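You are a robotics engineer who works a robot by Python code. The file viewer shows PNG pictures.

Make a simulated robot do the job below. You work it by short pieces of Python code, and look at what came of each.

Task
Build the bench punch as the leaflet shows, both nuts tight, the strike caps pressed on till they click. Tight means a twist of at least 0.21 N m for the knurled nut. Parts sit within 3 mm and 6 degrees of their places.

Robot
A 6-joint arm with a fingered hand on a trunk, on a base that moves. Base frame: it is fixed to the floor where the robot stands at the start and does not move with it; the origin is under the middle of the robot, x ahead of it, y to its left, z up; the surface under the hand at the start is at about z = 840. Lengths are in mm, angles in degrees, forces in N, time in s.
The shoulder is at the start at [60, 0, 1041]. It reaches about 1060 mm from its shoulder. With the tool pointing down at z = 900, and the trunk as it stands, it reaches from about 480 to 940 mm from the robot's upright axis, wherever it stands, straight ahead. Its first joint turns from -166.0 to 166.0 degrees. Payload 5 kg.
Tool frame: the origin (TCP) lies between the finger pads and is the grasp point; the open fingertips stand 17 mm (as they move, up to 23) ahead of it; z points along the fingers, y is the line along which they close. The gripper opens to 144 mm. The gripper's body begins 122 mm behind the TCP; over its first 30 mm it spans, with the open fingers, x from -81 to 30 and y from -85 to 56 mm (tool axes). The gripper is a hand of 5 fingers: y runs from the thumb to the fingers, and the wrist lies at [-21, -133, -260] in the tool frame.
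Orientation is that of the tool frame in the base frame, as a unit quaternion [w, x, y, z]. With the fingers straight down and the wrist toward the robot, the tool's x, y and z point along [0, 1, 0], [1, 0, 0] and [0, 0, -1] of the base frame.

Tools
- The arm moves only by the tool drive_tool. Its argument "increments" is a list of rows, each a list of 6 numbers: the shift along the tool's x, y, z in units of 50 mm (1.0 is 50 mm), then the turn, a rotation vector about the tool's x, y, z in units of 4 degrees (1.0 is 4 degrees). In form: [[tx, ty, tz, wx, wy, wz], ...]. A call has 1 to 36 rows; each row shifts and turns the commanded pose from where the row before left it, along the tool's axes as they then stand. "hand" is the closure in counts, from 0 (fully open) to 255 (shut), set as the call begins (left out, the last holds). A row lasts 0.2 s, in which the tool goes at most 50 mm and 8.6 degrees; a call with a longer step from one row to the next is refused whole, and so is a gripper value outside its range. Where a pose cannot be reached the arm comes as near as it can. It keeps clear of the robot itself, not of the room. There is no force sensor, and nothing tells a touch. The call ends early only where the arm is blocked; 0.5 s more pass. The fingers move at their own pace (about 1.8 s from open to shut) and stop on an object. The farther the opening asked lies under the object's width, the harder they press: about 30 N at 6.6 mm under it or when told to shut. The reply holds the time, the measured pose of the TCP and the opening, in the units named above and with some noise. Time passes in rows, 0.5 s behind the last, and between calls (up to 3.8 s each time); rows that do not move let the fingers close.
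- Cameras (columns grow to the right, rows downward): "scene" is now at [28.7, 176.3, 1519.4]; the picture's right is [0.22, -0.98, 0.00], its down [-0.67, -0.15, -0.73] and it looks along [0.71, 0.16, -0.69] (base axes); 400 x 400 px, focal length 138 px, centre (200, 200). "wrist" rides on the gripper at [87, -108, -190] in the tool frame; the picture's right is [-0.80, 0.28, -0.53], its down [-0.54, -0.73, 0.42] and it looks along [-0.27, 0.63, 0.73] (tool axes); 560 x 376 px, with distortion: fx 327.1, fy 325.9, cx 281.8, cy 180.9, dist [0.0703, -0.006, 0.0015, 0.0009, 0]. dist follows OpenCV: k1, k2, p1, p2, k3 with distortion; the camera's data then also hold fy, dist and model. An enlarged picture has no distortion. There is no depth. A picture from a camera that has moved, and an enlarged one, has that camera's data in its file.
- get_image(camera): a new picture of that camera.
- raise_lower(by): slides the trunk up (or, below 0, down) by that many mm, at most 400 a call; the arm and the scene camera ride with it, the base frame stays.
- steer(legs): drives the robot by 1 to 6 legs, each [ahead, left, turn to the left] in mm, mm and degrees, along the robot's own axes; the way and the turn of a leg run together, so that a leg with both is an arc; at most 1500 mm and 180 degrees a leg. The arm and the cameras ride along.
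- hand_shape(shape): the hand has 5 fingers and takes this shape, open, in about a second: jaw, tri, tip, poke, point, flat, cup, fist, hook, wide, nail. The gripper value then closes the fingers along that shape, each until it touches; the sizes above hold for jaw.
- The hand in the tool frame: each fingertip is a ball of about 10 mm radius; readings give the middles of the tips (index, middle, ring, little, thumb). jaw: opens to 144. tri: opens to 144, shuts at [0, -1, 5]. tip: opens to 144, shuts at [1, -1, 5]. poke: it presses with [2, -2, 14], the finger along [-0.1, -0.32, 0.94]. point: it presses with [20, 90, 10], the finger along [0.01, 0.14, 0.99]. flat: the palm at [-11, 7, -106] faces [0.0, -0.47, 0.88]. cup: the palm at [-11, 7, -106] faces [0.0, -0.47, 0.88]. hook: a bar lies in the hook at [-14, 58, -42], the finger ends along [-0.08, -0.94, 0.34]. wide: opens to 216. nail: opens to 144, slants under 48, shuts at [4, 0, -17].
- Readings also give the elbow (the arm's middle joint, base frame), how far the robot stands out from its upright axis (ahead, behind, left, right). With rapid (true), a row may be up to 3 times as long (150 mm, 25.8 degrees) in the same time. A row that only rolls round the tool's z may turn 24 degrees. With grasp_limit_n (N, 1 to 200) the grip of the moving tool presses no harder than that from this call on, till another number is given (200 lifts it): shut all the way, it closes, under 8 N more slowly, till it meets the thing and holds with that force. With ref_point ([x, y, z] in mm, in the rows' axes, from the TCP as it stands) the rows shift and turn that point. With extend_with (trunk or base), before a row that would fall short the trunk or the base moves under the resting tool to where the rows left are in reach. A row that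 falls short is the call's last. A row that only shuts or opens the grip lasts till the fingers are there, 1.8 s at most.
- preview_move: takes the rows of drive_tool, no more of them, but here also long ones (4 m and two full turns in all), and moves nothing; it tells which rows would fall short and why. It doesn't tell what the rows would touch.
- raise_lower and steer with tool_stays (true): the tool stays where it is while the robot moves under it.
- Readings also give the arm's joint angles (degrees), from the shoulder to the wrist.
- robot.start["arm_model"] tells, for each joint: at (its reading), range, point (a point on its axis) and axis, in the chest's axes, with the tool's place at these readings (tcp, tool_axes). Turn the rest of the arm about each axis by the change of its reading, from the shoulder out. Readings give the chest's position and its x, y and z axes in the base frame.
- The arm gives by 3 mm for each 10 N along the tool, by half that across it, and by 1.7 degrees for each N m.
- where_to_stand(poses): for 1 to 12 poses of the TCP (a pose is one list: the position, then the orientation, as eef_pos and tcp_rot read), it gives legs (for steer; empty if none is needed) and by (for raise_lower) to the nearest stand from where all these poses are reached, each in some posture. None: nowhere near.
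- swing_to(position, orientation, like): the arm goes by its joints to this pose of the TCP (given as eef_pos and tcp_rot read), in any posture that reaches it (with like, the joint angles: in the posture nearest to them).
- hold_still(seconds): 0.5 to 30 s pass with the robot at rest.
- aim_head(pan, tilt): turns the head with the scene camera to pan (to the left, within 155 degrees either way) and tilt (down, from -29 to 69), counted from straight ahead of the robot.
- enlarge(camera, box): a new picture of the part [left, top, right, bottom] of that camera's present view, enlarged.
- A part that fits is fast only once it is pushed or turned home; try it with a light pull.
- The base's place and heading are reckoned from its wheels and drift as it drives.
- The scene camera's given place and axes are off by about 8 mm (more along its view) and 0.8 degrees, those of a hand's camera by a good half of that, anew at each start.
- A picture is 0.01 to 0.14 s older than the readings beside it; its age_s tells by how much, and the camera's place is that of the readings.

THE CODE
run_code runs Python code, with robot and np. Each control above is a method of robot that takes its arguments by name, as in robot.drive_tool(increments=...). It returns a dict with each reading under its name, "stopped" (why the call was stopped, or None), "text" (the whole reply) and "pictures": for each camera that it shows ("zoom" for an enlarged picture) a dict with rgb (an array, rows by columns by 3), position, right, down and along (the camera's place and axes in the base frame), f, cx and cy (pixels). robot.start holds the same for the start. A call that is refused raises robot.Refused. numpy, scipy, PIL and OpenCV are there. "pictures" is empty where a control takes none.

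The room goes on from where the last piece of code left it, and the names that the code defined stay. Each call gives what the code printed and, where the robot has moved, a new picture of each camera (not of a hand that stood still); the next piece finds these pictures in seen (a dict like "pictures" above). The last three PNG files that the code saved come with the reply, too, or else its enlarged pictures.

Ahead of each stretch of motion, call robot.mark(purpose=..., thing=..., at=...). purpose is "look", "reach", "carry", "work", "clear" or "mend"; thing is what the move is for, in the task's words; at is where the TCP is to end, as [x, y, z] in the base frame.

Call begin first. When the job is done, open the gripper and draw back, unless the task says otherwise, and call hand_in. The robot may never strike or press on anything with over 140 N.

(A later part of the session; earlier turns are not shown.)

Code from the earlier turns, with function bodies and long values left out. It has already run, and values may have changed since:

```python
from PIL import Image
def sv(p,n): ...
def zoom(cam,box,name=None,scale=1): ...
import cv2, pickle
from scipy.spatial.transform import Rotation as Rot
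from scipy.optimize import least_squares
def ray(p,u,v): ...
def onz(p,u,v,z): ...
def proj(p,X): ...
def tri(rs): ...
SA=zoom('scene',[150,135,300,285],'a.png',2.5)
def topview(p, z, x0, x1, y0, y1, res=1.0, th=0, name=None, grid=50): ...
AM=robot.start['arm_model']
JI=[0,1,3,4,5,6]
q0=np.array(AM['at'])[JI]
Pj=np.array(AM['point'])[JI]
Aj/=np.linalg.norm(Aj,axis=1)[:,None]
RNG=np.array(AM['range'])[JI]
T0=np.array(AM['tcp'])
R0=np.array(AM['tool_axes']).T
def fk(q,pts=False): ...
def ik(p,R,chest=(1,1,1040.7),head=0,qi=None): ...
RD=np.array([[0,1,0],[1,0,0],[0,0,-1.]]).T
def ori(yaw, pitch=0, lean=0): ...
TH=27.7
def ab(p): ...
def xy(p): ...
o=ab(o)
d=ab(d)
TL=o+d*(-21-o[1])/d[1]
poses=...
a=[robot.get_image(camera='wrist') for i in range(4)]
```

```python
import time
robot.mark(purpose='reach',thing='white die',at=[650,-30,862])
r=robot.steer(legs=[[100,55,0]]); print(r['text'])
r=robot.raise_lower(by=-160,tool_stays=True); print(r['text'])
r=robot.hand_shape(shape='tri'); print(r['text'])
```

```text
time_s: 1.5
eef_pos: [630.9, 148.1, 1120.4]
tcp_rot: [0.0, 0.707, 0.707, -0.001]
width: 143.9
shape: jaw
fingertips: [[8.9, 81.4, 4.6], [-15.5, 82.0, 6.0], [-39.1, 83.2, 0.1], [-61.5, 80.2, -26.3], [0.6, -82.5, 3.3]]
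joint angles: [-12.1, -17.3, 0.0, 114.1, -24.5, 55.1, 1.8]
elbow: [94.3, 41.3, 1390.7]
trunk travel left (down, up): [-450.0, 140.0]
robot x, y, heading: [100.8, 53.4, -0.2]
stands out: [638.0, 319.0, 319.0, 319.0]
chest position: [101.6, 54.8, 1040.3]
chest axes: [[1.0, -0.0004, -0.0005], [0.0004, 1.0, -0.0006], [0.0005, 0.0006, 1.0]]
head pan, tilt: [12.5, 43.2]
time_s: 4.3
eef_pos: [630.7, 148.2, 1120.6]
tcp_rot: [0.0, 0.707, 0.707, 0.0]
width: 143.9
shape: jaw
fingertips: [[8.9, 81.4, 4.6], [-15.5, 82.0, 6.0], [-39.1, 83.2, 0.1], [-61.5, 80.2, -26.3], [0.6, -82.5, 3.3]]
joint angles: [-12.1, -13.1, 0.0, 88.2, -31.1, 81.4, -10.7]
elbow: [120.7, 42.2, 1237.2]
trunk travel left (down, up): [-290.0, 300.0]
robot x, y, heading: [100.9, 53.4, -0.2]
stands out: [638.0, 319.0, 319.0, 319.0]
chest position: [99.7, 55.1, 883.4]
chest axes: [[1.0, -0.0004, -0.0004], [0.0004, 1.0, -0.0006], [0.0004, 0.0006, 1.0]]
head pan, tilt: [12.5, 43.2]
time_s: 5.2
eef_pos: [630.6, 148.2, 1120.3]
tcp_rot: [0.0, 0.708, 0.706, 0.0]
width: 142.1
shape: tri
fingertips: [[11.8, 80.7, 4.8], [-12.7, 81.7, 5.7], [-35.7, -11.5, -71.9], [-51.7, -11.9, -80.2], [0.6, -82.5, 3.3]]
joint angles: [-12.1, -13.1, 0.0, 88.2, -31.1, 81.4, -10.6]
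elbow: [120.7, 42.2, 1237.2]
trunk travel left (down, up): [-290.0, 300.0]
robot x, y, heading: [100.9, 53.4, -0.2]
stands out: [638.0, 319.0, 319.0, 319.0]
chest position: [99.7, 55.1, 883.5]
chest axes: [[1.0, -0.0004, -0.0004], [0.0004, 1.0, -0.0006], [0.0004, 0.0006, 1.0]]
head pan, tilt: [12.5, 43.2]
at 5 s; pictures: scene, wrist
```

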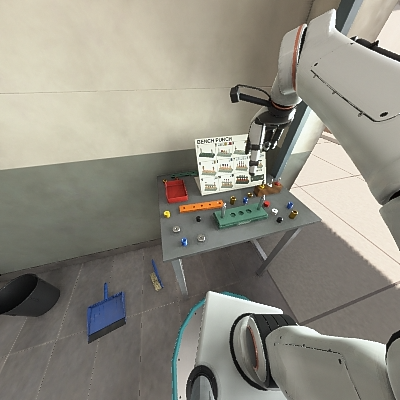

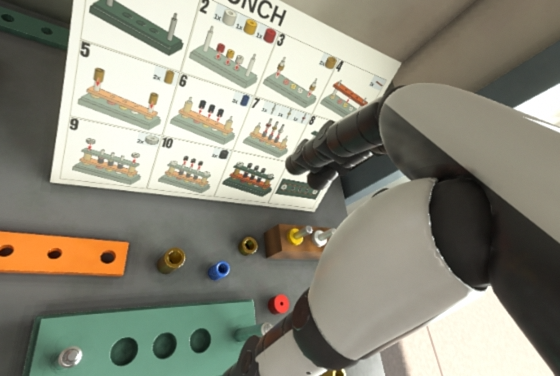

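```python
last=r
H1=zoom('scene',[215,75,325,185],'a.png',2.5)
SB=zoom('scene',[150,130,320,300],'b.png',2.5)
SC=zoom('scene',[150,160,216,226],'c.png',2.5)
print(SB['position'])
```

```text
[ 129.4  230.2 1361.8]
at 5 s; pictures: a.png, b.png, c.png
```

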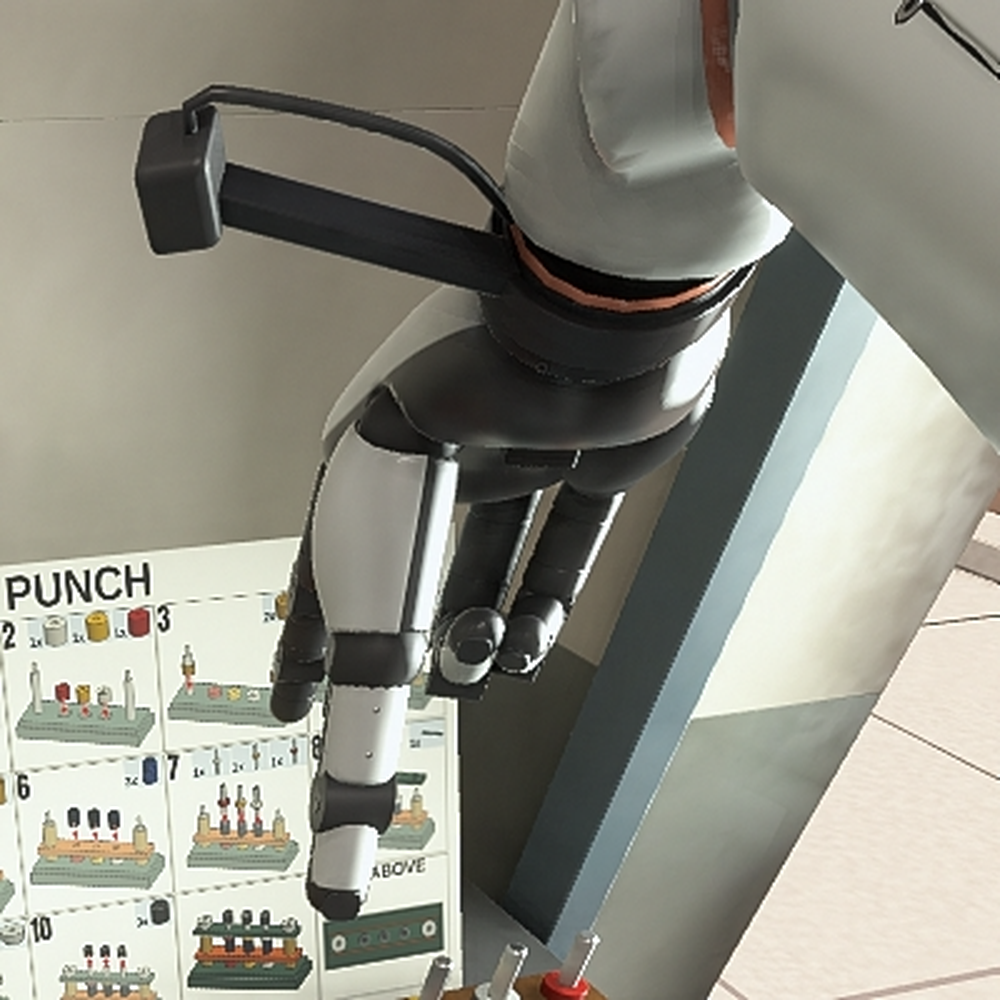

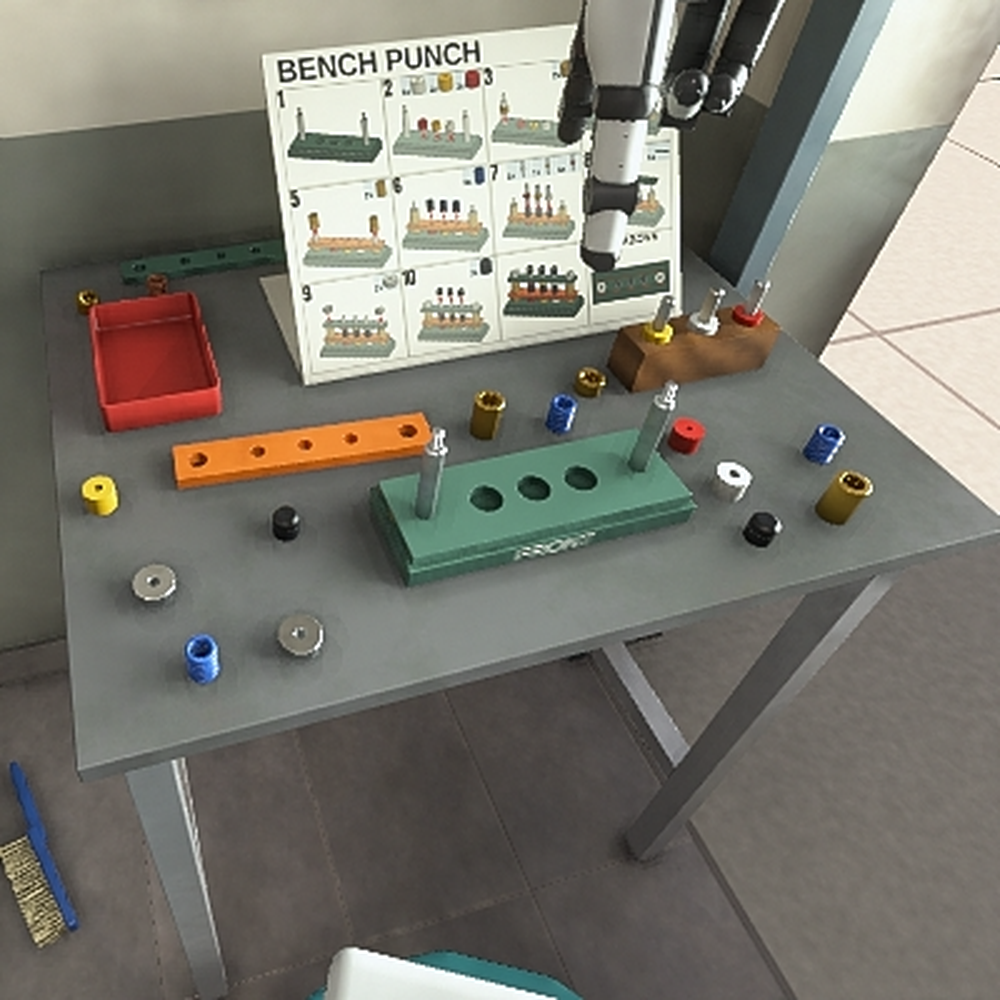

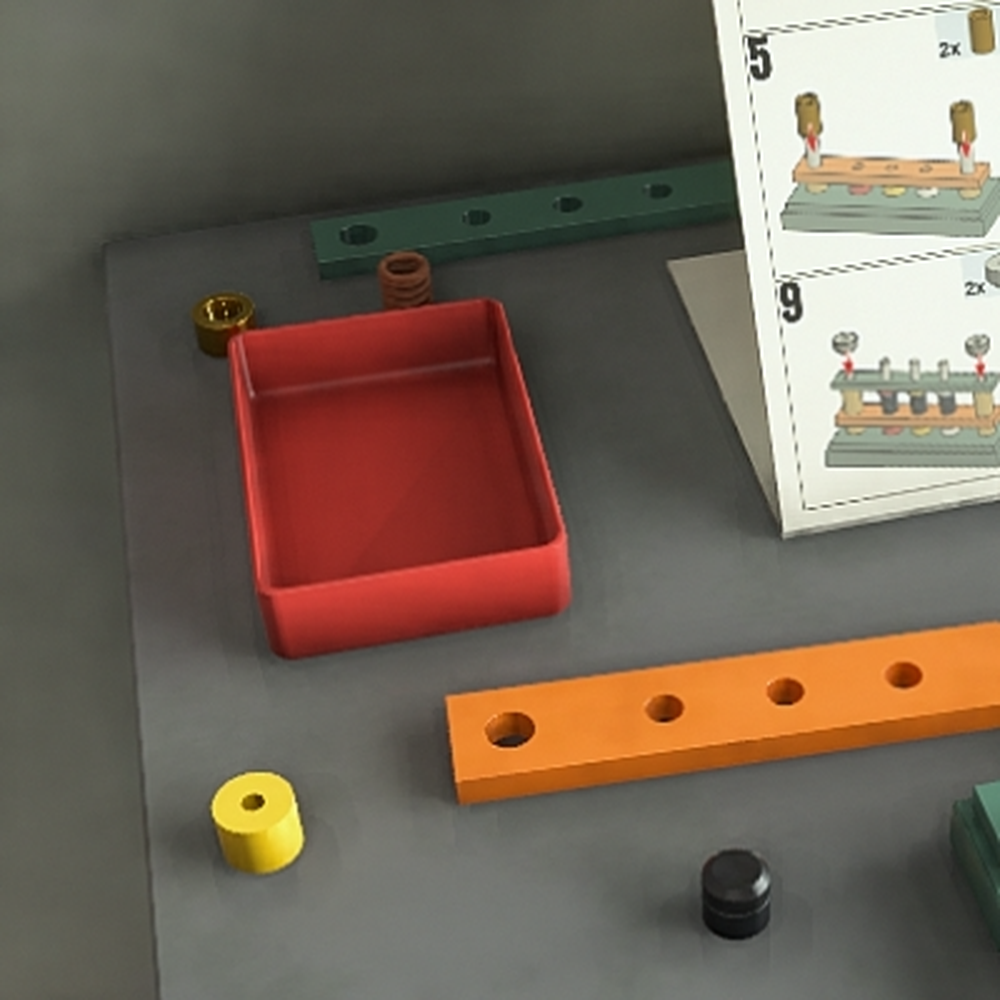

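```python
from scipy.spatial.transform import Slerp
from scipy.ndimage import map_coordinates, gaussian_filter
def q2R(q): return Rot.from_quat([q[1],q[2],q[3],q[0]]).as_matrix()
def camR(p):
    M=np.c_[p['right'],p['down'],p['along']]; U,_,Vt=np.linalg.svd(M); return U@Vt
w0=robot.start['pictures']['wrist']
RM=q2R(robot.start['tcp_rot']).T@camR(w0); TM=q2R(robot.start['tcp_rot']).T@(w0['position']-np.array(robot.start['eef_pos']))
print(RM,TM)
cmd=[np.array(last['eef_pos']),RD.copy()]
def meas(r=None):
    r=r or last; return np.array(r['eef_pos']),q2R(r['tcp_rot'])
def plan(wps,start=None,acc=14.):
    # wps: (pos,R,vmax per row,blend radius)
    p0,Rs=start or cmd
    P=[np.array(p0,float)]+[np.array(w[0],float) for w in wps]; Rl=[Rs]
    for w in wps: Rl.append(Rl[-1] if w[1] is None else w[1])
    V=[w[2] if len(w)>2 else 40 for w in wps]; B=[w[3] if len(w)>3 else 25 for w in wps]
    rv=[np.zeros(3)]
    for i in range(1,len(P)): rv.append(Rot.from_matrix(Rl[i]@Rl[0].T).as_rotvec())
    K=50/np.radians(8.4)
    X=[np.r_[p,K*v] for p,v in zip(P,rv)]
    nrm=lambda d:max(np.linalg.norm(d[:3]),np.linalg.norm(d[3:]))
    pts=[X[0]];vs=[V[0]];cur=X[0]
    def line(a,b,v):
        n=max(1,int(nrm(b-a)/0.25))
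        for t in np.linspace(0,1,n+1)[1:]: pts.append(a+(b-a)*t);vs.append(v)
    for i in range(1,len(X)):
        if i<len(X)-1 and B[i-1]>0:
            l1,l2=nrm(X[i]-X[i-1]),nrm(X[i+1]-X[i]); r1=min(B[i-1],nrm(X[i]-cur)*0.999);r2=min(B[i-1],l2/2)
            a=X[i]+(X[i-1]-X[i])*r1/max(l1,1e-9); b=X[i]+(X[i+1]-X[i])*r2/max(l2,1e-9)
            line(cur,a,V[i-1]); n=max(2,int((r1+r2)/0.25))
            for t in np.linspace(0,1,n+1)[1:]: pts.append((1-t)**2*a+2*t*(1-t)*X[i]+t*t*b); vs.append(V[i-1]*(1-t)+V[i]*t)
            cur=b
        else: line(cur,X[i],V[i-1]);cur=X[i]
    pts=np.array(pts);vs=np.array(vs,float);ds=np.array([nrm(d) for d in np.diff(pts,axis=0)])+1e-9
    vs[0]=vs[-1]=min(2.,vs.min())
    for i in range(1,len(vs)): vs[i]=min(vs[i],np.sqrt(vs[i-1]**2+2*acc*ds[i-1]))
    for i in range(len(vs)-2,-1,-1): vs[i]=min(vs[i],np.sqrt(vs[i+1]**2+2*acc*ds[i]))
    t=np.r_[0,np.cumsum(ds*2/(vs[1:]+vs[:-1]))]; n=max(1,int(np.ceil(t[-1])))
    out=[]
    for tt in np.linspace(0,t[-1],n+1)[1:]:
        x=np.array([np.interp(tt,t,pts[:,k]) for k in range(6)])
        out.append((x[:3],Rot.from_rotvec(x[3:]/K).as_matrix()@Rl[0]))
    return out
def torows(path,start=None):
    p,R=start or cmd; rows=[]
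    for p2,R2 in path:
        rows.append([float(v) for v in np.r_[R.T@(p2-p)/50,np.degrees(Rot.from_matrix(R.T@R2).as_rotvec())/4]]); p,R=p2,R2
    return rows
LOG=[]
def status(r=None):
    p,R=meas(r); r=r or last
    e=np.degrees(Rot.from_matrix(R@cmd[1].T).as_rotvec())
    print('t',r['time_s'],'pos',p,'meas-cmd',p-cmd[0],'rot',e,'w',r['width'],'stop',r['stopped'])
def run(path,**kw):
    global last
    rows=torows(path)
    for i in range(0,len(rows),36):
        r=robot.drive_tool(increments=rows[i:i+36],**kw); last=r; kw={}
        j=min(i+36,len(rows))-1; cmd[0],cmd[1]=path[j][0].copy(),path[j][1].copy()
        LOG.append((r['time_s'],cmd[0].copy(),cmd[1].copy(),meas(r),r['width']))
        if r['stopped']: print('STOPPED',r['text']); status(); raise RuntimeError('stopped')
    status(); return r
def go(wps,**kw): return run(plan(wps),**kw)
def grip(c,n=1,**kw): return run([(cmd[0].copy(),cmd[1].copy())]*n,hand=int(c),**kw)
def cnt(w): return int(round(255*(1-w/143.)))
# ---- vision
HE=np.zeros(6)   # camera correction: rotvec (deg, camera axes), shift (mm, camera axes)
def cor(p,he=None):
    he=HE if he is None else he
    R=camR(p); R2=R@Rot.from_rotvec(np.radians(he[:3])).as_matrix()
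    q=dict(p); q['position']=np.array(p['position'])+R@he[3:]; q['right'],q['down'],q['along']=R2.T; q['raw']=(np.array(p['position']),R); return q
def wz(X,size=60,cam='wrist'):
    base=CUR[cam]; b=cor(base) if cam=='wrist' else base
    Xc=camR(b).T@(np.array(X,float)-b['position']); x,y=Xc[:2]/Xc[2]; r2=x*x+y*y
    k=1+0.0703*r2-0.006*r2*r2 if cam=='wrist' else 1
    u,v=b['cx']+b['f']*x*k,b['cy']+b['f']*y*k
    H,W=b['rgb'].shape[:2]; h=max(size*b['f']/Xc[2],H/6.); h=min(h,H); w=min(h*W/H,W)
    l=np.clip(u-w/2,0,W-w);t=np.clip(v-h/2,0,H-h)
    z=robot.enlarge(camera=cam,box=[int(l),int(t),int(l)+int(round(w)),int(t)+int(round(h))])['pictures']['zoom']
    return cor(z) if cam=='wrist' else z
CUR={}
def snap():
    for c in('wrist','scene'): CUR[c]=robot.get_image(camera=c)['pictures'][c]
def circ(c,r,a0=0,a1=360,n=72,R=None):
    a=np.radians(np.linspace(a0,a1,n,endpoint=(a1-a0)<360)); P=np.c_[r*np.cos(a),r*np.sin(a),0*a];T=np.c_[-np.sin(a),np.cos(a),0*a]
    if R is not None: P=P@R.T;T=T@R.T
    return P+np.array(c,float),T
def edges(p,P,T,rng,sig=1.0,pol=0):
    im=p.get('_f')
    if im is None: im=p['_f']=gaussian_filter(p['rgb'].astype(float),(sig,sig,0))
    uv=proj(p,P); t=proj(p,P+0.05*T)-uv; t/=np.linalg.norm(t,axis=1)[:,None]; n=np.c_[-t[:,1],t[:,0]]
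    s=np.arange(-rng-1,rng+1.01,0.25); acc=0
    for o in(-1.5,0,1.5):
        G=uv[:,None]+s[None,:,None]*n[:,None]+o*t[:,None]-0.5
        acc=acc+np.stack([map_coordinates(im[...,c],[G[...,1],G[...,0]],order=1,mode='nearest') for c in range(3)],-1)/3
    d=(acc[:,4:]-acc[:,:-4]); g=np.linalg.norm(d,axis=-1); ss=s[2:-2]
    if pol: g=g*(np.sign(d.sum(-1))==pol)
    k=(g*np.exp(-0.5*(ss/(1.3*rng))**2)).argmax(1); gm=g[np.arange(len(k)),k]
    off=np.zeros(len(k))
    for i,kk in enumerate(k):
        lo,hi=max(0,kk-4),min(len(ss),kk+5); w=np.clip(g[i,lo:hi]-0.6*gm[i],0,None)+1e-9; off[i]=(w*ss[lo:hi]).sum()/w.sum()
    H,W=im.shape[:2]; ok=(k>0)&(k<len(ss)-1)&(gm>2.5)&(uv[:,0]>3)&(uv[:,0]<W-3)&(uv[:,1]>3)&(uv[:,1]<H-3)
    return uv+off[:,None]*n,n,ok
def fit(ps,model,x0,rngs=(10,5,3,2),prior=None,pol=0):
    if isinstance(ps,dict): ps=[ps]
    x=np.array(x0,float);x0=x.copy()
    for rg in rngs:
        E=[edges(p,*model(x,p),rg,pol=pol) for p in ps]
        def f(x):
            r=[(((proj(p,model(x,p)[0])-e)*n).sum(1))[ok] for p,(e,n,ok) in zip(ps,E)]
            if prior is not None: r.append((x-x0)/np.array(prior))
            return np.concatenate(r)
        s=least_squares(f,x,loss='cauchy',f_scale=max(0.5,rg/5)); x=s.x
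    return x,dict(E=E,inl=int((abs(s.fun)<1).sum()),n=sum(len(e[2]) for e in E),med=float(np.median(abs(s.fun))))
def draw(p,curves=(),E=None,name=None,scale=2,crop=None):
    im=cv2.resize(p['rgb'],None,fx=scale,fy=scale,interpolation=cv2.INTER_CUBIC)
    for P in curves:
        if isinstance(P,tuple): P=P[0]
        for u,v in proj(p,P)*scale-0.5:
            if abs(u)<5000 and abs(v)<5000: cv2.circle(im,(int(u*16),int(v*16)),16,(255,0,255),-1,cv2.LINE_AA,4)
    if name: Image.fromarray(im).save(name)
    return im
def sheet(ims,name,cols=2):
    h=max(i.shape[0] for i in ims);w=max(i.shape[1] for i in ims); rows=(len(ims)+cols-1)//cols
    S=np.zeros((rows*h,cols*w,3),np.uint8)
    for k,i in enumerate(ims): S[k//cols*h:k//cols*h+i.shape[0],k%cols*w:k%cols*w+i.shape[1]]=i
    Image.fromarray(S).save(name)
snap()
A=zoom('wrist',[0,220,330,376],'a.png',2); A=cor(A)
print({k:v for k,v in A.items() if k in('f','cx','cy','position')})
# lowest point of the curled fingers
p,R=meas()
for nm,(u,v),x in (('ring pip',(462,697),-39),('little pip',(520,678),-58)):
    o,d=ray(H1,u/2.5,v/2.5); o=R.T@(o-p); d=R.T@d
    print(nm,[ (o+d*(y-o[1])/d[1]).round(0) for y in (0,20,40)])
```

```text
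[[-0.8  -0.54 -0.27]
 [ 0.28 -0.73  0.63]
 [-0.54  0.42  0.73]] [  88.3 -109.2 -189.9]
{'position': array([ 522.8,  235. , 1309.2]), 'f': 576.2, 'cx': 475.3, 'cy': 37.5}
ring pip [array([-41.,   0., -37.]), array([-46.,  20., -29.]), array([-51.,  40., -20.])]
little pip [array([-59.,  -0., -46.]), array([-64.,  20., -38.]), array([-70.,  40., -30.])]
at 5 s; pictures: a.png
```

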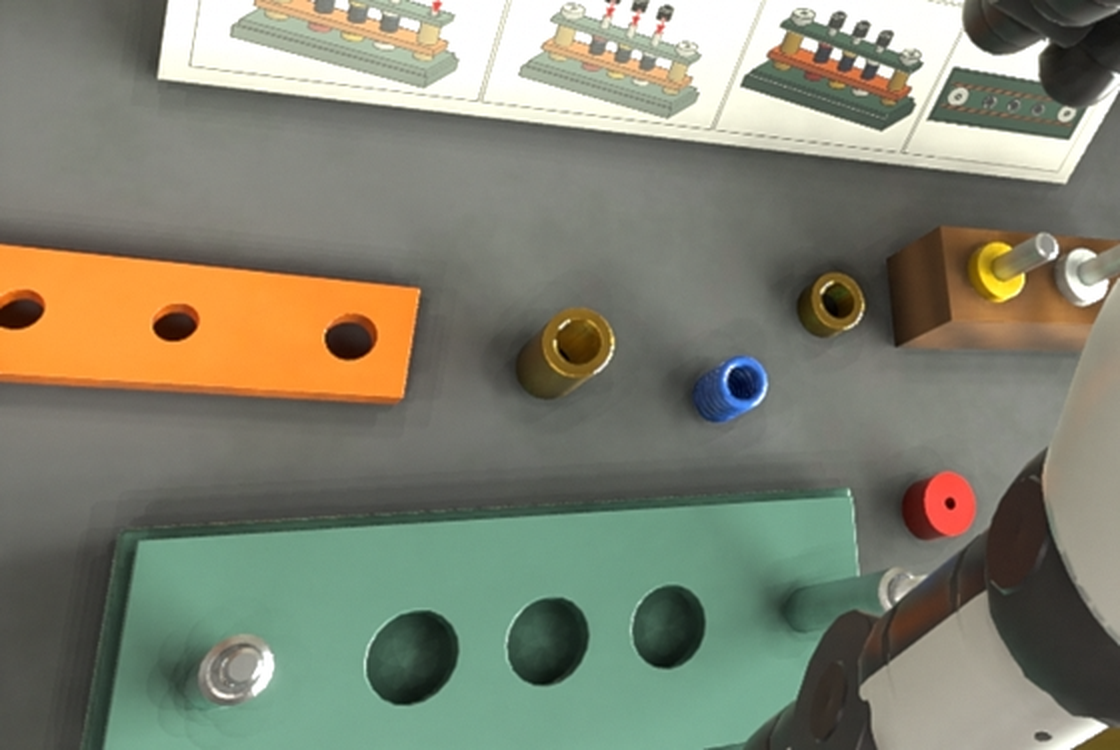

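```python
print(seen['wrist']['position'],CUR['wrist']['position'],A['position'])
p,R=meas()
print(np.round(R.T@camR(CUR['wrist']),4)); print(np.round(RM,4)); print(np.degrees(Rot.from_matrix(camR(CUR['wrist'])@RM.T@RD.T).as_rotvec()))
print(robot.get_image(camera='wrist')['text'])
def mcirc(z): return lambda x,p: circ([x[0],x[1],z],x[2])
ims=[]
for nm,(u,v) in (('L',(411,657)),('M',(547,641)),('R',(668,626))):
    X=onz(A,u/2,v/2,872); Z=wz(X,50); x,info=fit(Z,mcirc(872),[X[0],X[1],13.3],rngs=(14,6,3,2)); print(nm,x,info['inl'],info['n'],info['med'])
    ims.append(draw(Z,[circ([x[0],x[1],872],x[2])],scale=1))
sheet(ims,'a.png')
```

```text
[ 522.8  235.  1309.2] [ 522.8  235.  1309.2] [ 522.8  235.  1309.2]
[[-0.8  -0.54 -0.27]
 [ 0.28 -0.73  0.63]
 [-0.53  0.42  0.73]]
[[-0.8  -0.54 -0.27]
 [ 0.28 -0.73  0.63]
 [-0.54  0.42  0.73]]
[ 0.01  0.07 -0.13]
taken
L [569.22 172.02  13.6 ] 67 72 0.2853941217403819
M [588.84 134.76  13.6 ] 69 72 0.26196598630797857
R [608.53  97.6   13.59] 71 72 0.21789700036809345
at 5 s; pictures: a.png
```

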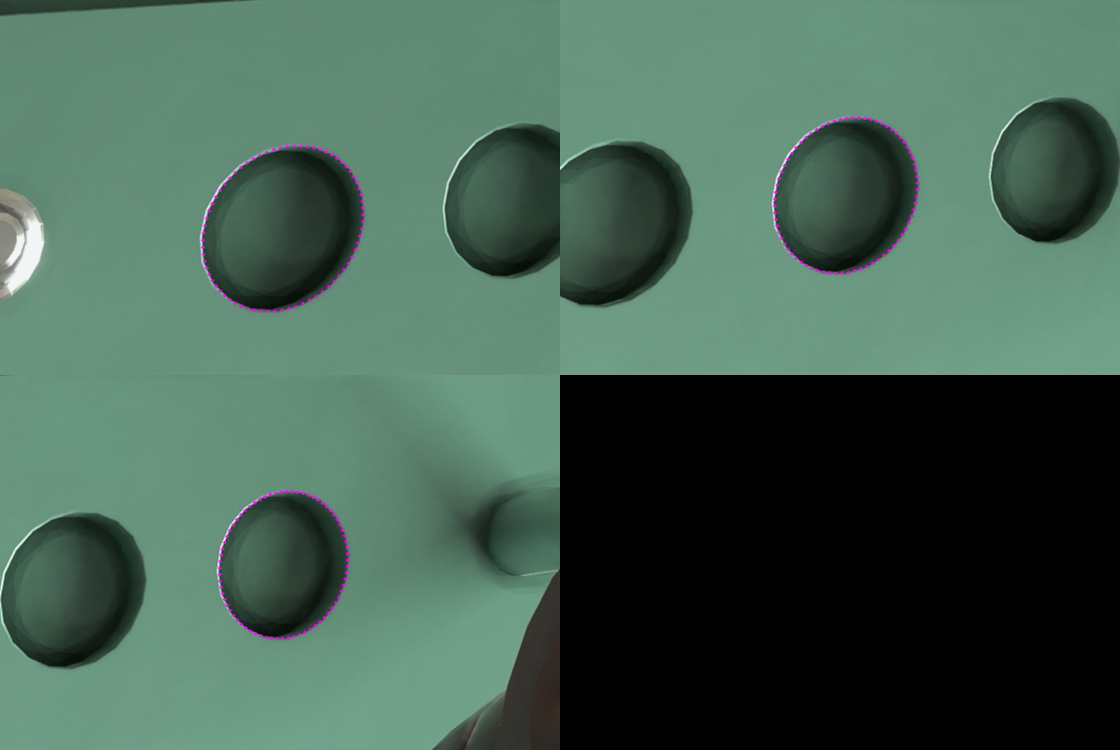

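```python
VIEWS=[]; OBS=[]
def newview():
    snap(); w=CUR['wrist']; p,R=meas()
    VIEWS.append(dict(cp=np.array(w['position']),cR=camR(w),p=p,R=R,cmd=(cmd[0].copy(),cmd[1].copy()),q=np.array(last['joint angles']),t=last['time_s']))
    print('view',len(VIEWS)-1,'cam in tool',R.T@(w['position']-p),'drot',np.degrees(Rot.from_matrix(camR(w)@RM.T@R.T).as_rotvec()))
def addobs(name,Z,X,r=None):
    c=camR(Z).T@(np.array(X)-Z['position'])
    OBS[:]=[o for o in OBS if not(o[0]==len(VIEWS)-1 and o[1]==name)]
    OBS.append((len(VIEWS)-1,name,c[:2]/c[2],None if r is None else r/np.linalg.norm(c)))
F={}
def mc(name,X,r,size=45,rngs=(14,6,3,2),a=(0,360),add=True,pol=0,fixr=False):
    Z=wz(X,size); z=X[2]
    x,info=fit(Z,lambda x,p: circ([x[0],x[1],z],x[2],*a),[X[0],X[1],r],rngs=rngs,pol=pol,prior=[99,99,0.002 if fixr else 1])
    C=np.r_[x[:2],z]; print(name,C,'r',round(x[2],2),info['inl'],'/',info['n'],round(info['med'],2))
    if add: addobs(name,Z,C,x[2]); F.setdefault(name,np.r_[C,x[2]])
    IMS.append(draw(Z,[circ(C,x[2],*a,n=36)],scale=1)); return C,x[2]
newview(); IMS=[]
for nm,X in (('pL',(569.2,172,872)),('pM',(588.8,134.8,872)),('pR',(608.5,97.6,872))): mc(nm,X,13.6)
IMS=[]
mc('red',onz(A,950/2,503/2,862),12.5)
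mc('oh5',onz(A,350/2,337/2,854),9)
mc('oh4',onz(A,176/2,323/2,854),6.5)
mc('long1',onz(A,578/2,341/2,880),13)
mc('short1',onz(A,838/2,297/2,858),13)
mc('postL',onz(A,237/2,670/2,950),8)
sheet(IMS,'a.png')
robot.mark(purpose='reach',thing='white die',at=[650,-30,862])
go([((640,30,1040),ori(55),40,60),((650,-30,975),ori(72),40)],hand=cnt(38))
print(last['fingertips'],last['joint angles'])
newview()
A=cor(zoom('wrist',[0,0,560,376],'b.png',2))
```

```text
view 0 cam in tool [  86.49 -108.05 -188.9 ] drot [0.01 0.07 0.03]
pL [569.22 172.02 872.  ] r 13.6 70 / 72 0.25
pM [588.84 134.75 872.  ] r 13.6 70 / 72 0.26
pR [608.53  97.6  872.  ] r 13.59 74 / 72 0.2
red [701.4   -1.75 862.  ] r 13.02 75 / 72 0.03
oh5 [651.87 243.77 854.  ] r 8.45 69 / 72 0.22
oh4 [630.59 292.51 854.  ] r 6.58 65 / 72 0.28
long1 [679.38 176.24 880.  ] r 12.71 65 / 72 0.28
short1 [759.94  79.95 858.  ] r 13.07 74 / 72 0.1
postL [543.85 219.3  950.  ] r 7.83 74 / 72 0.21
t 9.2 pos [651.  -31.3 974.5] meas-cmd [ 1.  -1.3 -0.5] rot [0.13 0.1  0.28] w 39.8 stop None
[[11.4, 28.8, 5.0], [-13.1, 29.0, 5.6], [-35.0, -10.6, -78.7], [-51.9, -12.7, -86.7], [-0.1, -30.4, 4.4]] [25.1, 10.9, 0.0, 82.9, 0.5, 111.5, -134.4]
view 1 cam in tool [  89.41 -109.26 -189.78] drot [ 0.   -0.02 -0.05]
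at 9 s; pictures: scene, wrist, a.png, b.png
```

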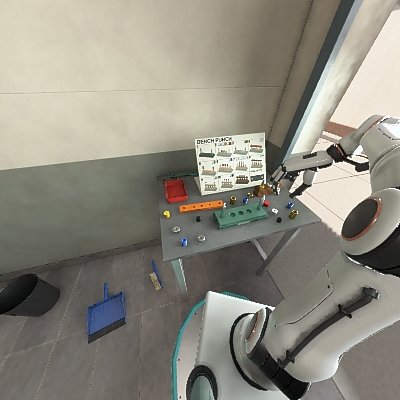

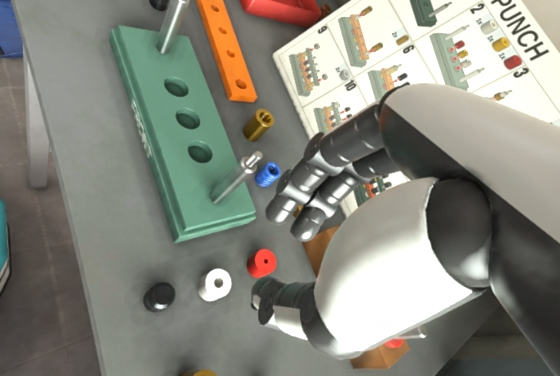

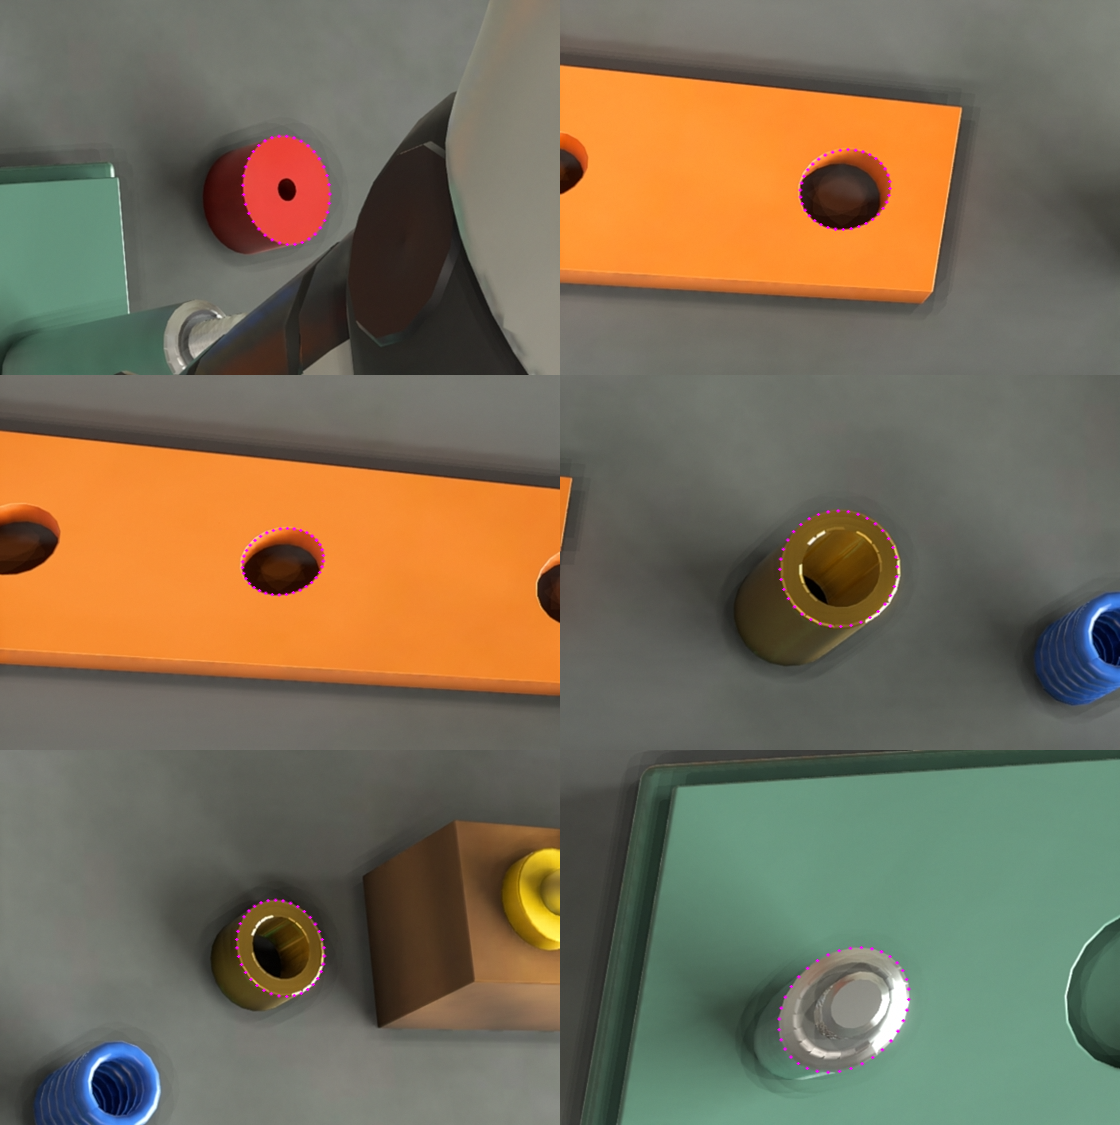

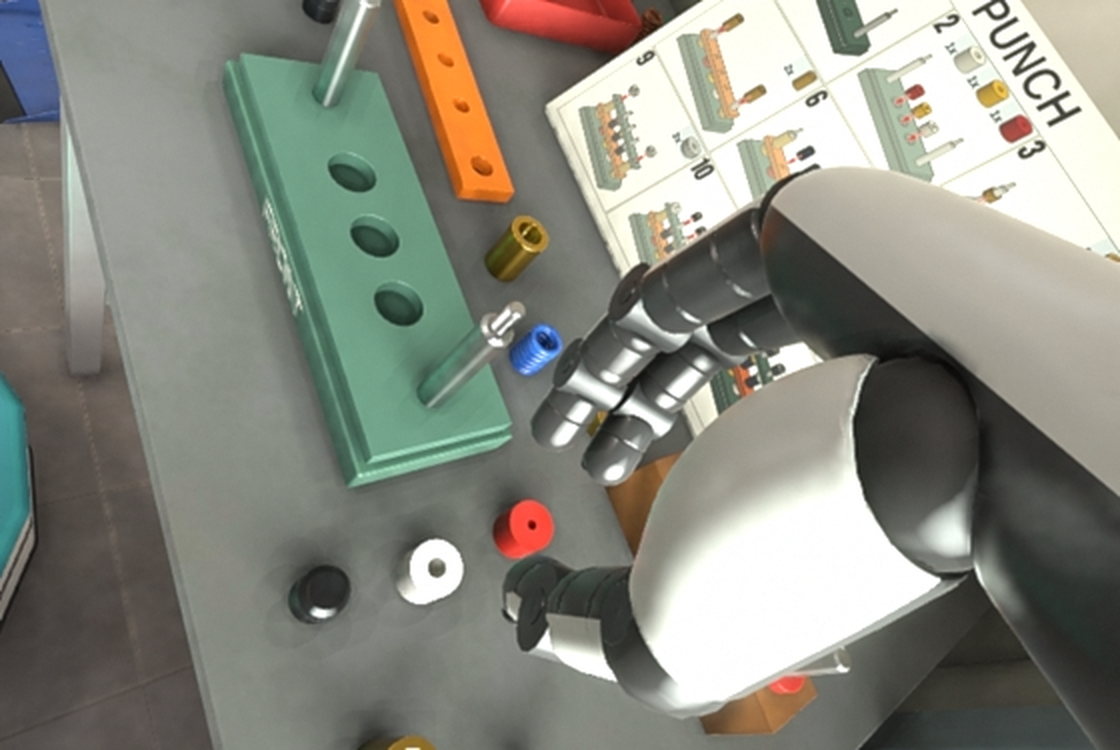

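```python
IMS=[]
for nm,(u,v),z,r in (('pL',(352,172),872,13.6),('pM',(375,236),872,13.6),('pR',(398,303),872,13.6),('red',(531,525),862,13),('white',(437,567),862,13),('oh5',(481,164),854,8.5),('oh4',(461,104),854,6.5),('long1',(531,234),880,13)):
    mc(nm,onz(A,u/2,v/2,z),r,rngs=(10,5,3,2))
sheet(IMS,'a.png')
def vpose(v,src):
    if src=='cam': return v['cp'],v['cR']
    if src=='eef': 
        Rt=v['cR']@RM.T
        return v['p']+Rt@TM0,v['cR']
TM0=np.array([88.,-108.8,-189.5])
def BA(src='eef',sp=0.3,sr=0.06,show=True,views=None):
    obs=[o for o in OBS if views is None or o[0] in views]
    names=sorted({o[1] for o in obs}); names=[n for n in names if sum(o[1]==n for o in obs)>1]; obs=[o for o in obs if o[1] in names]
    vi=sorted({o[0] for o in obs}); nf=len(names)
    x0=np.r_[np.zeros(6),np.concatenate([F[n][:4] for n in names]),np.zeros(6*len(vi))]
    def f(x):
        he=x[:6];Fe=x[6:6+4*nf].reshape(-1,4);D=x[6+4*nf:].reshape(-1,6); res=[]
        cam={}
        for k,i in enumerate(vi):
            p,R=vpose(VIEWS[i],src); cam[i]=(p+R@he[3:]+D[k,3:],Rot.from_rotvec(np.radians(D[k,:3])).as_matrix()@R@Rot.from_rotvec(np.radians(he[:3])).as_matrix())
        for i,n,uv,rr in obs:
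            X=Fe[names.index(n)]; c=cam[i][1].T@(X[:3]-cam[i][0])
            res+=list((c[:2]/c[2]-uv)*c[2]/0.08)+[0 if rr is None else (rr*np.linalg.norm(c)-X[3])/0.06]
        return np.r_[res,he[:3]/0.4,he[3:]/3.5,(D[:,:3]/sr).ravel(),(D[:,3:]/sp).ravel(),(Fe[:,3]-x0[6:6+4*nf].reshape(-1,4)[:,3])/3]
    s=least_squares(f,x0,loss='soft_l1',f_scale=2); x=s.x; sd=np.sqrt(np.diag(np.linalg.inv(s.jac.T@s.jac)))
    Fe=dict(zip(names,x[6:6+4*nf].reshape(-1,4))); D=dict(zip(vi,x[6+4*nf:].reshape(-1,6)))
    if show:
        print(src,'cost',round(s.cost,1),'nobs',len(obs),'HE',x[:6],'sd',sd[:6])
        if show==True:
            for k,n in enumerate(names): print('  ',n,Fe[n],sd[6+4*k:10+4*k])
            for i in vi: print('  v',i,D[i])
    return x[:6],Fe,D
BA('eef');BA('cam');
```

```text
pL [567.61 174.29 872.  ] r 13.81 66 / 72 0.33
pM [587.47 136.75 872.  ] r 13.81 63 / 72 0.27
pR [607.35  99.28 872.  ] r 13.81 61 / 72 0.31
red [700.58  -0.88 862.  ] r 13.05 72 / 72 0.05
white [650.72 -30.93 862.  ] r 13.05 71 / 72 0.08
oh5 [650.48 246.22 854.  ] r 8.69 64 / 72 0.25
oh4 [628.94 295.37 854.  ] r 6.78 65 / 72 0.28
long1 [678.48 178.64 880.  ] r 13.14 65 / 72 0.22
eef cost 12.2 nobs 14 HE [-0.27  0.08 -0.54 -0.63 -2.37  0.85] sd [0.24 0.23 0.36 2.51 2.45 2.86]
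   long1 [678.36 176.53 881.37  12.84] [1.24 0.98 4.04 0.11]
   oh4 [629.21 292.18 854.04   6.65] [1.97 1.49 4.2  0.06]
   oh5 [650.68 243.57 854.52   8.53] [1.65 1.27 4.15 0.07]
   pL [568.59 171.61 872.98  13.63] [1.44 1.62 4.01 0.07]
   pM [588.35 134.48 873.46  13.63] [1.24 1.49 3.99 0.07]
   pR [608.13  97.5  873.87  13.62] [1.09 1.38 3.99 0.08]
   red [701.05  -1.1  864.75  12.96] [0.96 1.01 4.12 0.08]
  v 0 [ 0.    0.01  0.03  0.01 -0.   -0.  ]
  v 1 [-0.   -0.01 -0.03 -0.01  0.    0.  ]
cam cost 11.9 nobs 14 HE [-0.32  0.13 -0.5   0.34 -1.69  1.23] sd [0.24 0.23 0.36 2.51 2.41 2.87]
   long1 [677.72 173.82 883.6   12.75] [1.22 0.97 4.03 0.11]
   oh4 [629.08 288.72 856.42   6.6 ] [1.93 1.47 4.19 0.06]
   oh5 [650.33 240.42 856.92   8.47] [1.62 1.25 4.14 0.07]
   pL [568.72 169.08 875.23  13.54] [1.42 1.59 3.99 0.07]
   pM [588.28 132.19 875.73  13.53] [1.23 1.47 3.97 0.07]
   pR [607.88  95.43 876.16  13.52] [1.08 1.35 3.97 0.08]
   red [699.99  -2.61 867.19  12.87] [0.96 0.99 4.1  0.08]
  v 0 [-0.    0.01  0.03  0.01 -0.01  0.01]
  v 1 [-0.   -0.01 -0.03 -0.01  0.01 -0.01]
at 9 s; pictures: a.png
```

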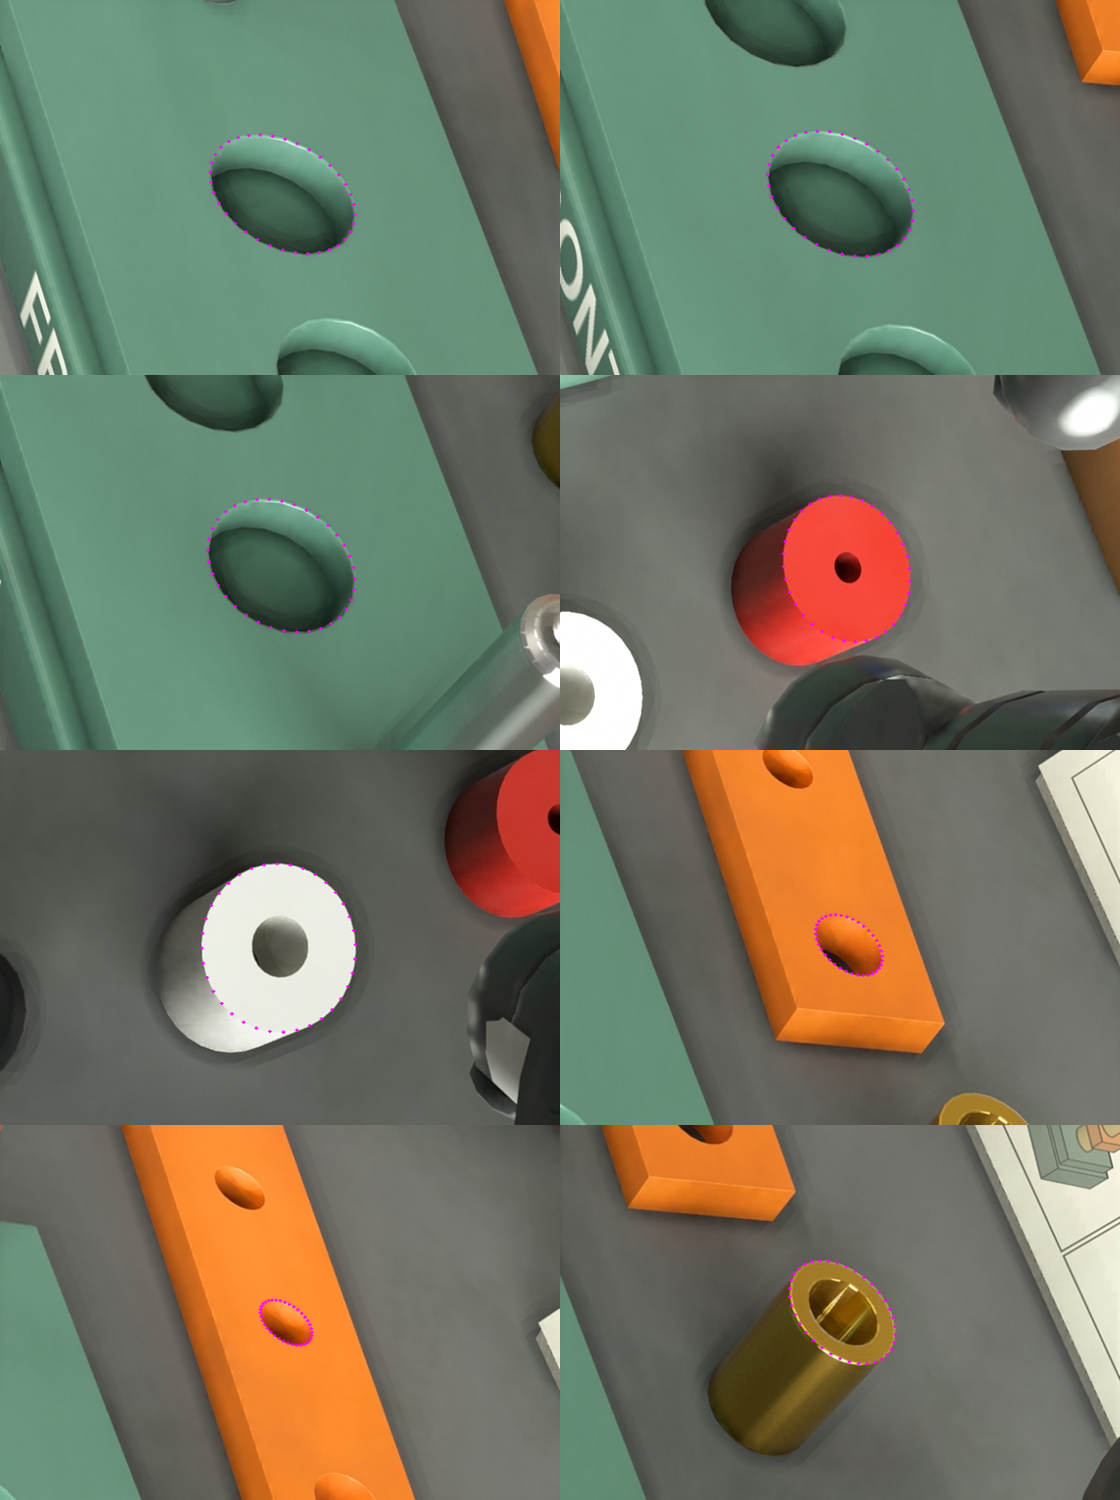

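```python
HE=BA('eef',show=2)[0]
_cor=cor
VD={}
def cor(p,he=None):
    he=HE if he is None else he
    i=len(VIEWS)-1; pos,R=vpose(VIEWS[i],'eef'); D=VD.get(i,np.zeros(6))
    q={k:v for k,v in p.items()}; q['position']=pos+R@he[3:]+D[3:]
    R2=Rot.from_rotvec(np.radians(D[:3])).as_matrix()@R@Rot.from_rotvec(np.radians(he[:3])).as_matrix()
    q['right'],q['down'],q['along']=R2.T; return q
def sil(p,c,r,a0=0,a1=360,n=60):
    d=np.array(c)-p['position']; L=np.linalg.norm(d); d/=L; e1=np.cross(p['down'],d);e1/=np.linalg.norm(e1);e2=np.cross(d,e1)
    return circ(np.array(c)-d*r*r/L,r*np.sqrt(1-r*r/L/L),a0,a1,n,R=np.c_[e1,e2,d])
def cylm(p,c,r,h,top=(0,360),bot=True,side=True,R=np.eye(3)):
    c=np.array(c,float); d=R.T@(p['position']-c); az=np.degrees(np.arctan2(d[1],d[0])); hw=np.degrees(np.arccos(min(1,r/np.hypot(d[0],d[1]))))
    L=[circ(c,r,az+top[0],az+top[1],48,R=R)]
    if bot: L.append(circ(c-h*R[:,2],r,az-hw,az+hw,28,R=R))
    if side:
        for s in(-1,1):
            a=np.radians(az+s*hw); t=np.linspace(.1,.9,10)[:,None]
            L.append((c+R@np.array([r*np.cos(a),r*np.sin(a),0])-t*h*R[:,2],np.tile(R[:,2],(10,1))))
    return np.vstack([l[0] for l in L]),np.vstack([l[1] for l in L])
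def toolpose():
    v=VIEWS[-1]; return v['p'],v['cR']@RM.T
ims=[]
Z=wz((701,-1,855),45); m=lambda x,p:cylm(p,[x[0],x[1],864],x[2],x[3]); x,i=fit(Z,m,[701,-1,13,23]); print(x,i['inl'],i['n']); ims.append(draw(Z,[m(x,Z)],scale=1))
Z=wz((651,-31,855),45); x,i=fit(Z,m,[651,-31,13,23]); print(x,i['inl'],i['n']); ims.append(draw(Z,[m(x,Z)],scale=1))
p,R=toolpose(); ft=np.array(last['fingertips'])@R.T+p
Z=wz((ft[0]+ft[1])/2,45); ims.append(draw(Z,[sil(Z,ft[0],10),sil(Z,ft[1],10)],scale=1))
Z=wz(ft[4],45); ims.append(draw(Z,[sil(Z,ft[4],10)],scale=1))
sheet(ims,'a.png')
Z=wz(p,110,'scene'); draw(Z,[sil(Z,f,10,n=24) for f in ft],name='b.png',scale=2.5);
```

```text
eef cost 12.2 nobs 14 HE [-0.27  0.08 -0.54 -0.63 -2.37  0.85] sd [0.24 0.23 0.36 2.51 2.45 2.86]
[701.4   -0.87  12.98  19.87] 92 96
[651.94 -30.9   12.99  24.04] 70 96
at 9 s; pictures: a.png, b.png
```

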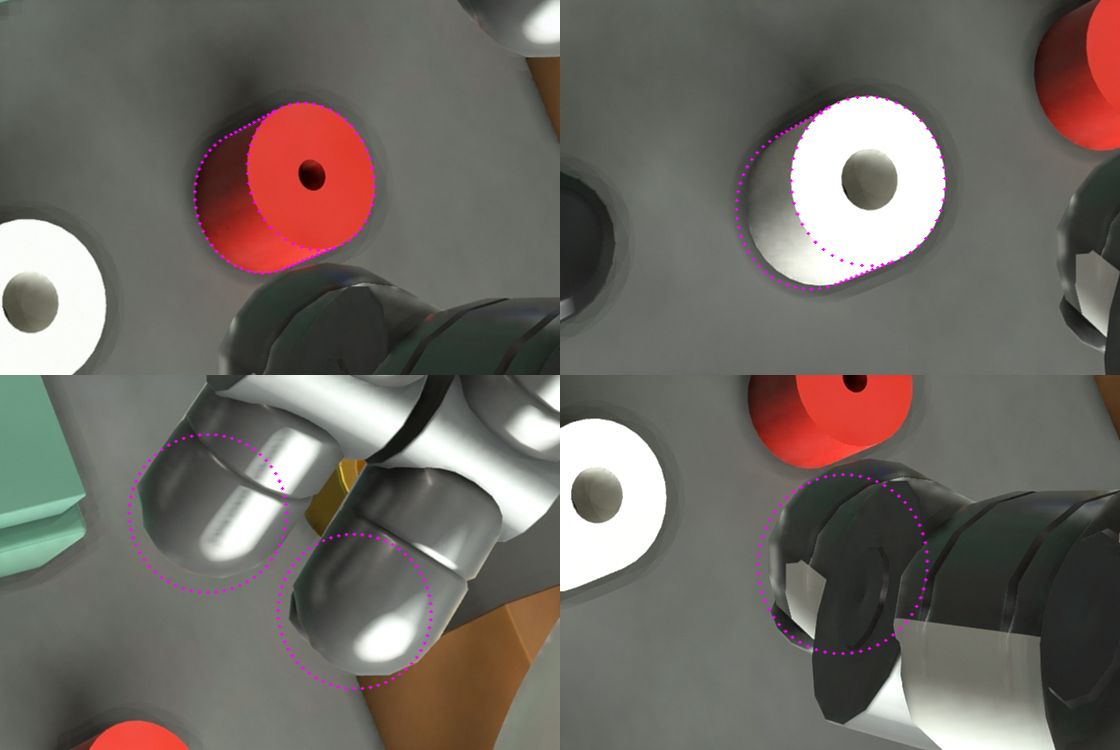

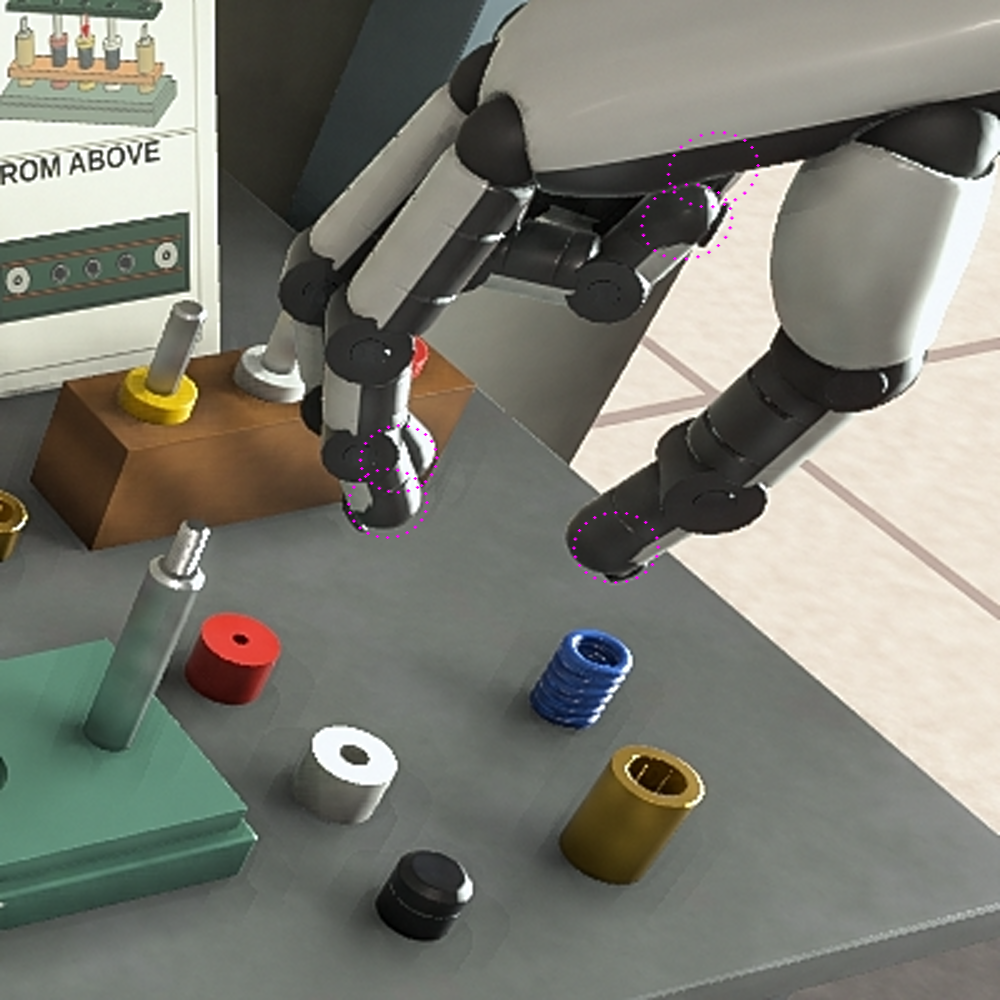

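```python
def off(): return meas()[0]-cmd[0]
Rg=ori(72)
tgt=np.array([651.9,-30.9,864.])-Rg@np.array([-0.8,1.2,0])
go([(tgt-off(),Rg,35)])
newview(); IMS=[]
Fe=BA('eef',show=False)[1]
def again(names,**kw):
    for n in names:
        X=Fe[n] if n in Fe else F[n]
        try: mc(n,X[:3],X[3],**kw)
        except Exception as e: print(n,'fail',e)
again(['pM','pR'],rngs=(16,8,4,2))
mc('white',(651.9,-30.9,864),13,rngs=(20,8,4,2))
p,R=toolpose(); ft=np.array(last['fingertips'])@R.T+p
Z=wz(p,80); IMS.append(draw(Z,[sil(Z,f,10,n=24) for f in ft],scale=1))
sheet(IMS,'a.png')
Z=wz(p,80,'scene'); draw(Z,[],name='b.png',scale=2);
```

```text
t 10.8 pos [650.5 -33.3 864.2] meas-cmd [ 0.73 -2.81 -0.3 ] rot [0.15 0.21 0.28] w 39.8 stop None
view 2 cam in tool [  89.23 -108.09 -189.67] drot [ 0.03 -0.02 -0.06]
pM [587.87 133.14 873.46] r 13.53 59 / 72 0.35
pR [607.53  96.12 873.87] r 13.52 61 / 72 0.43
white [651.56 -31.78 864.  ] r 12.96 70 / 72 0.13
at 11 s; pictures: scene, wrist, a.png, b.png
```

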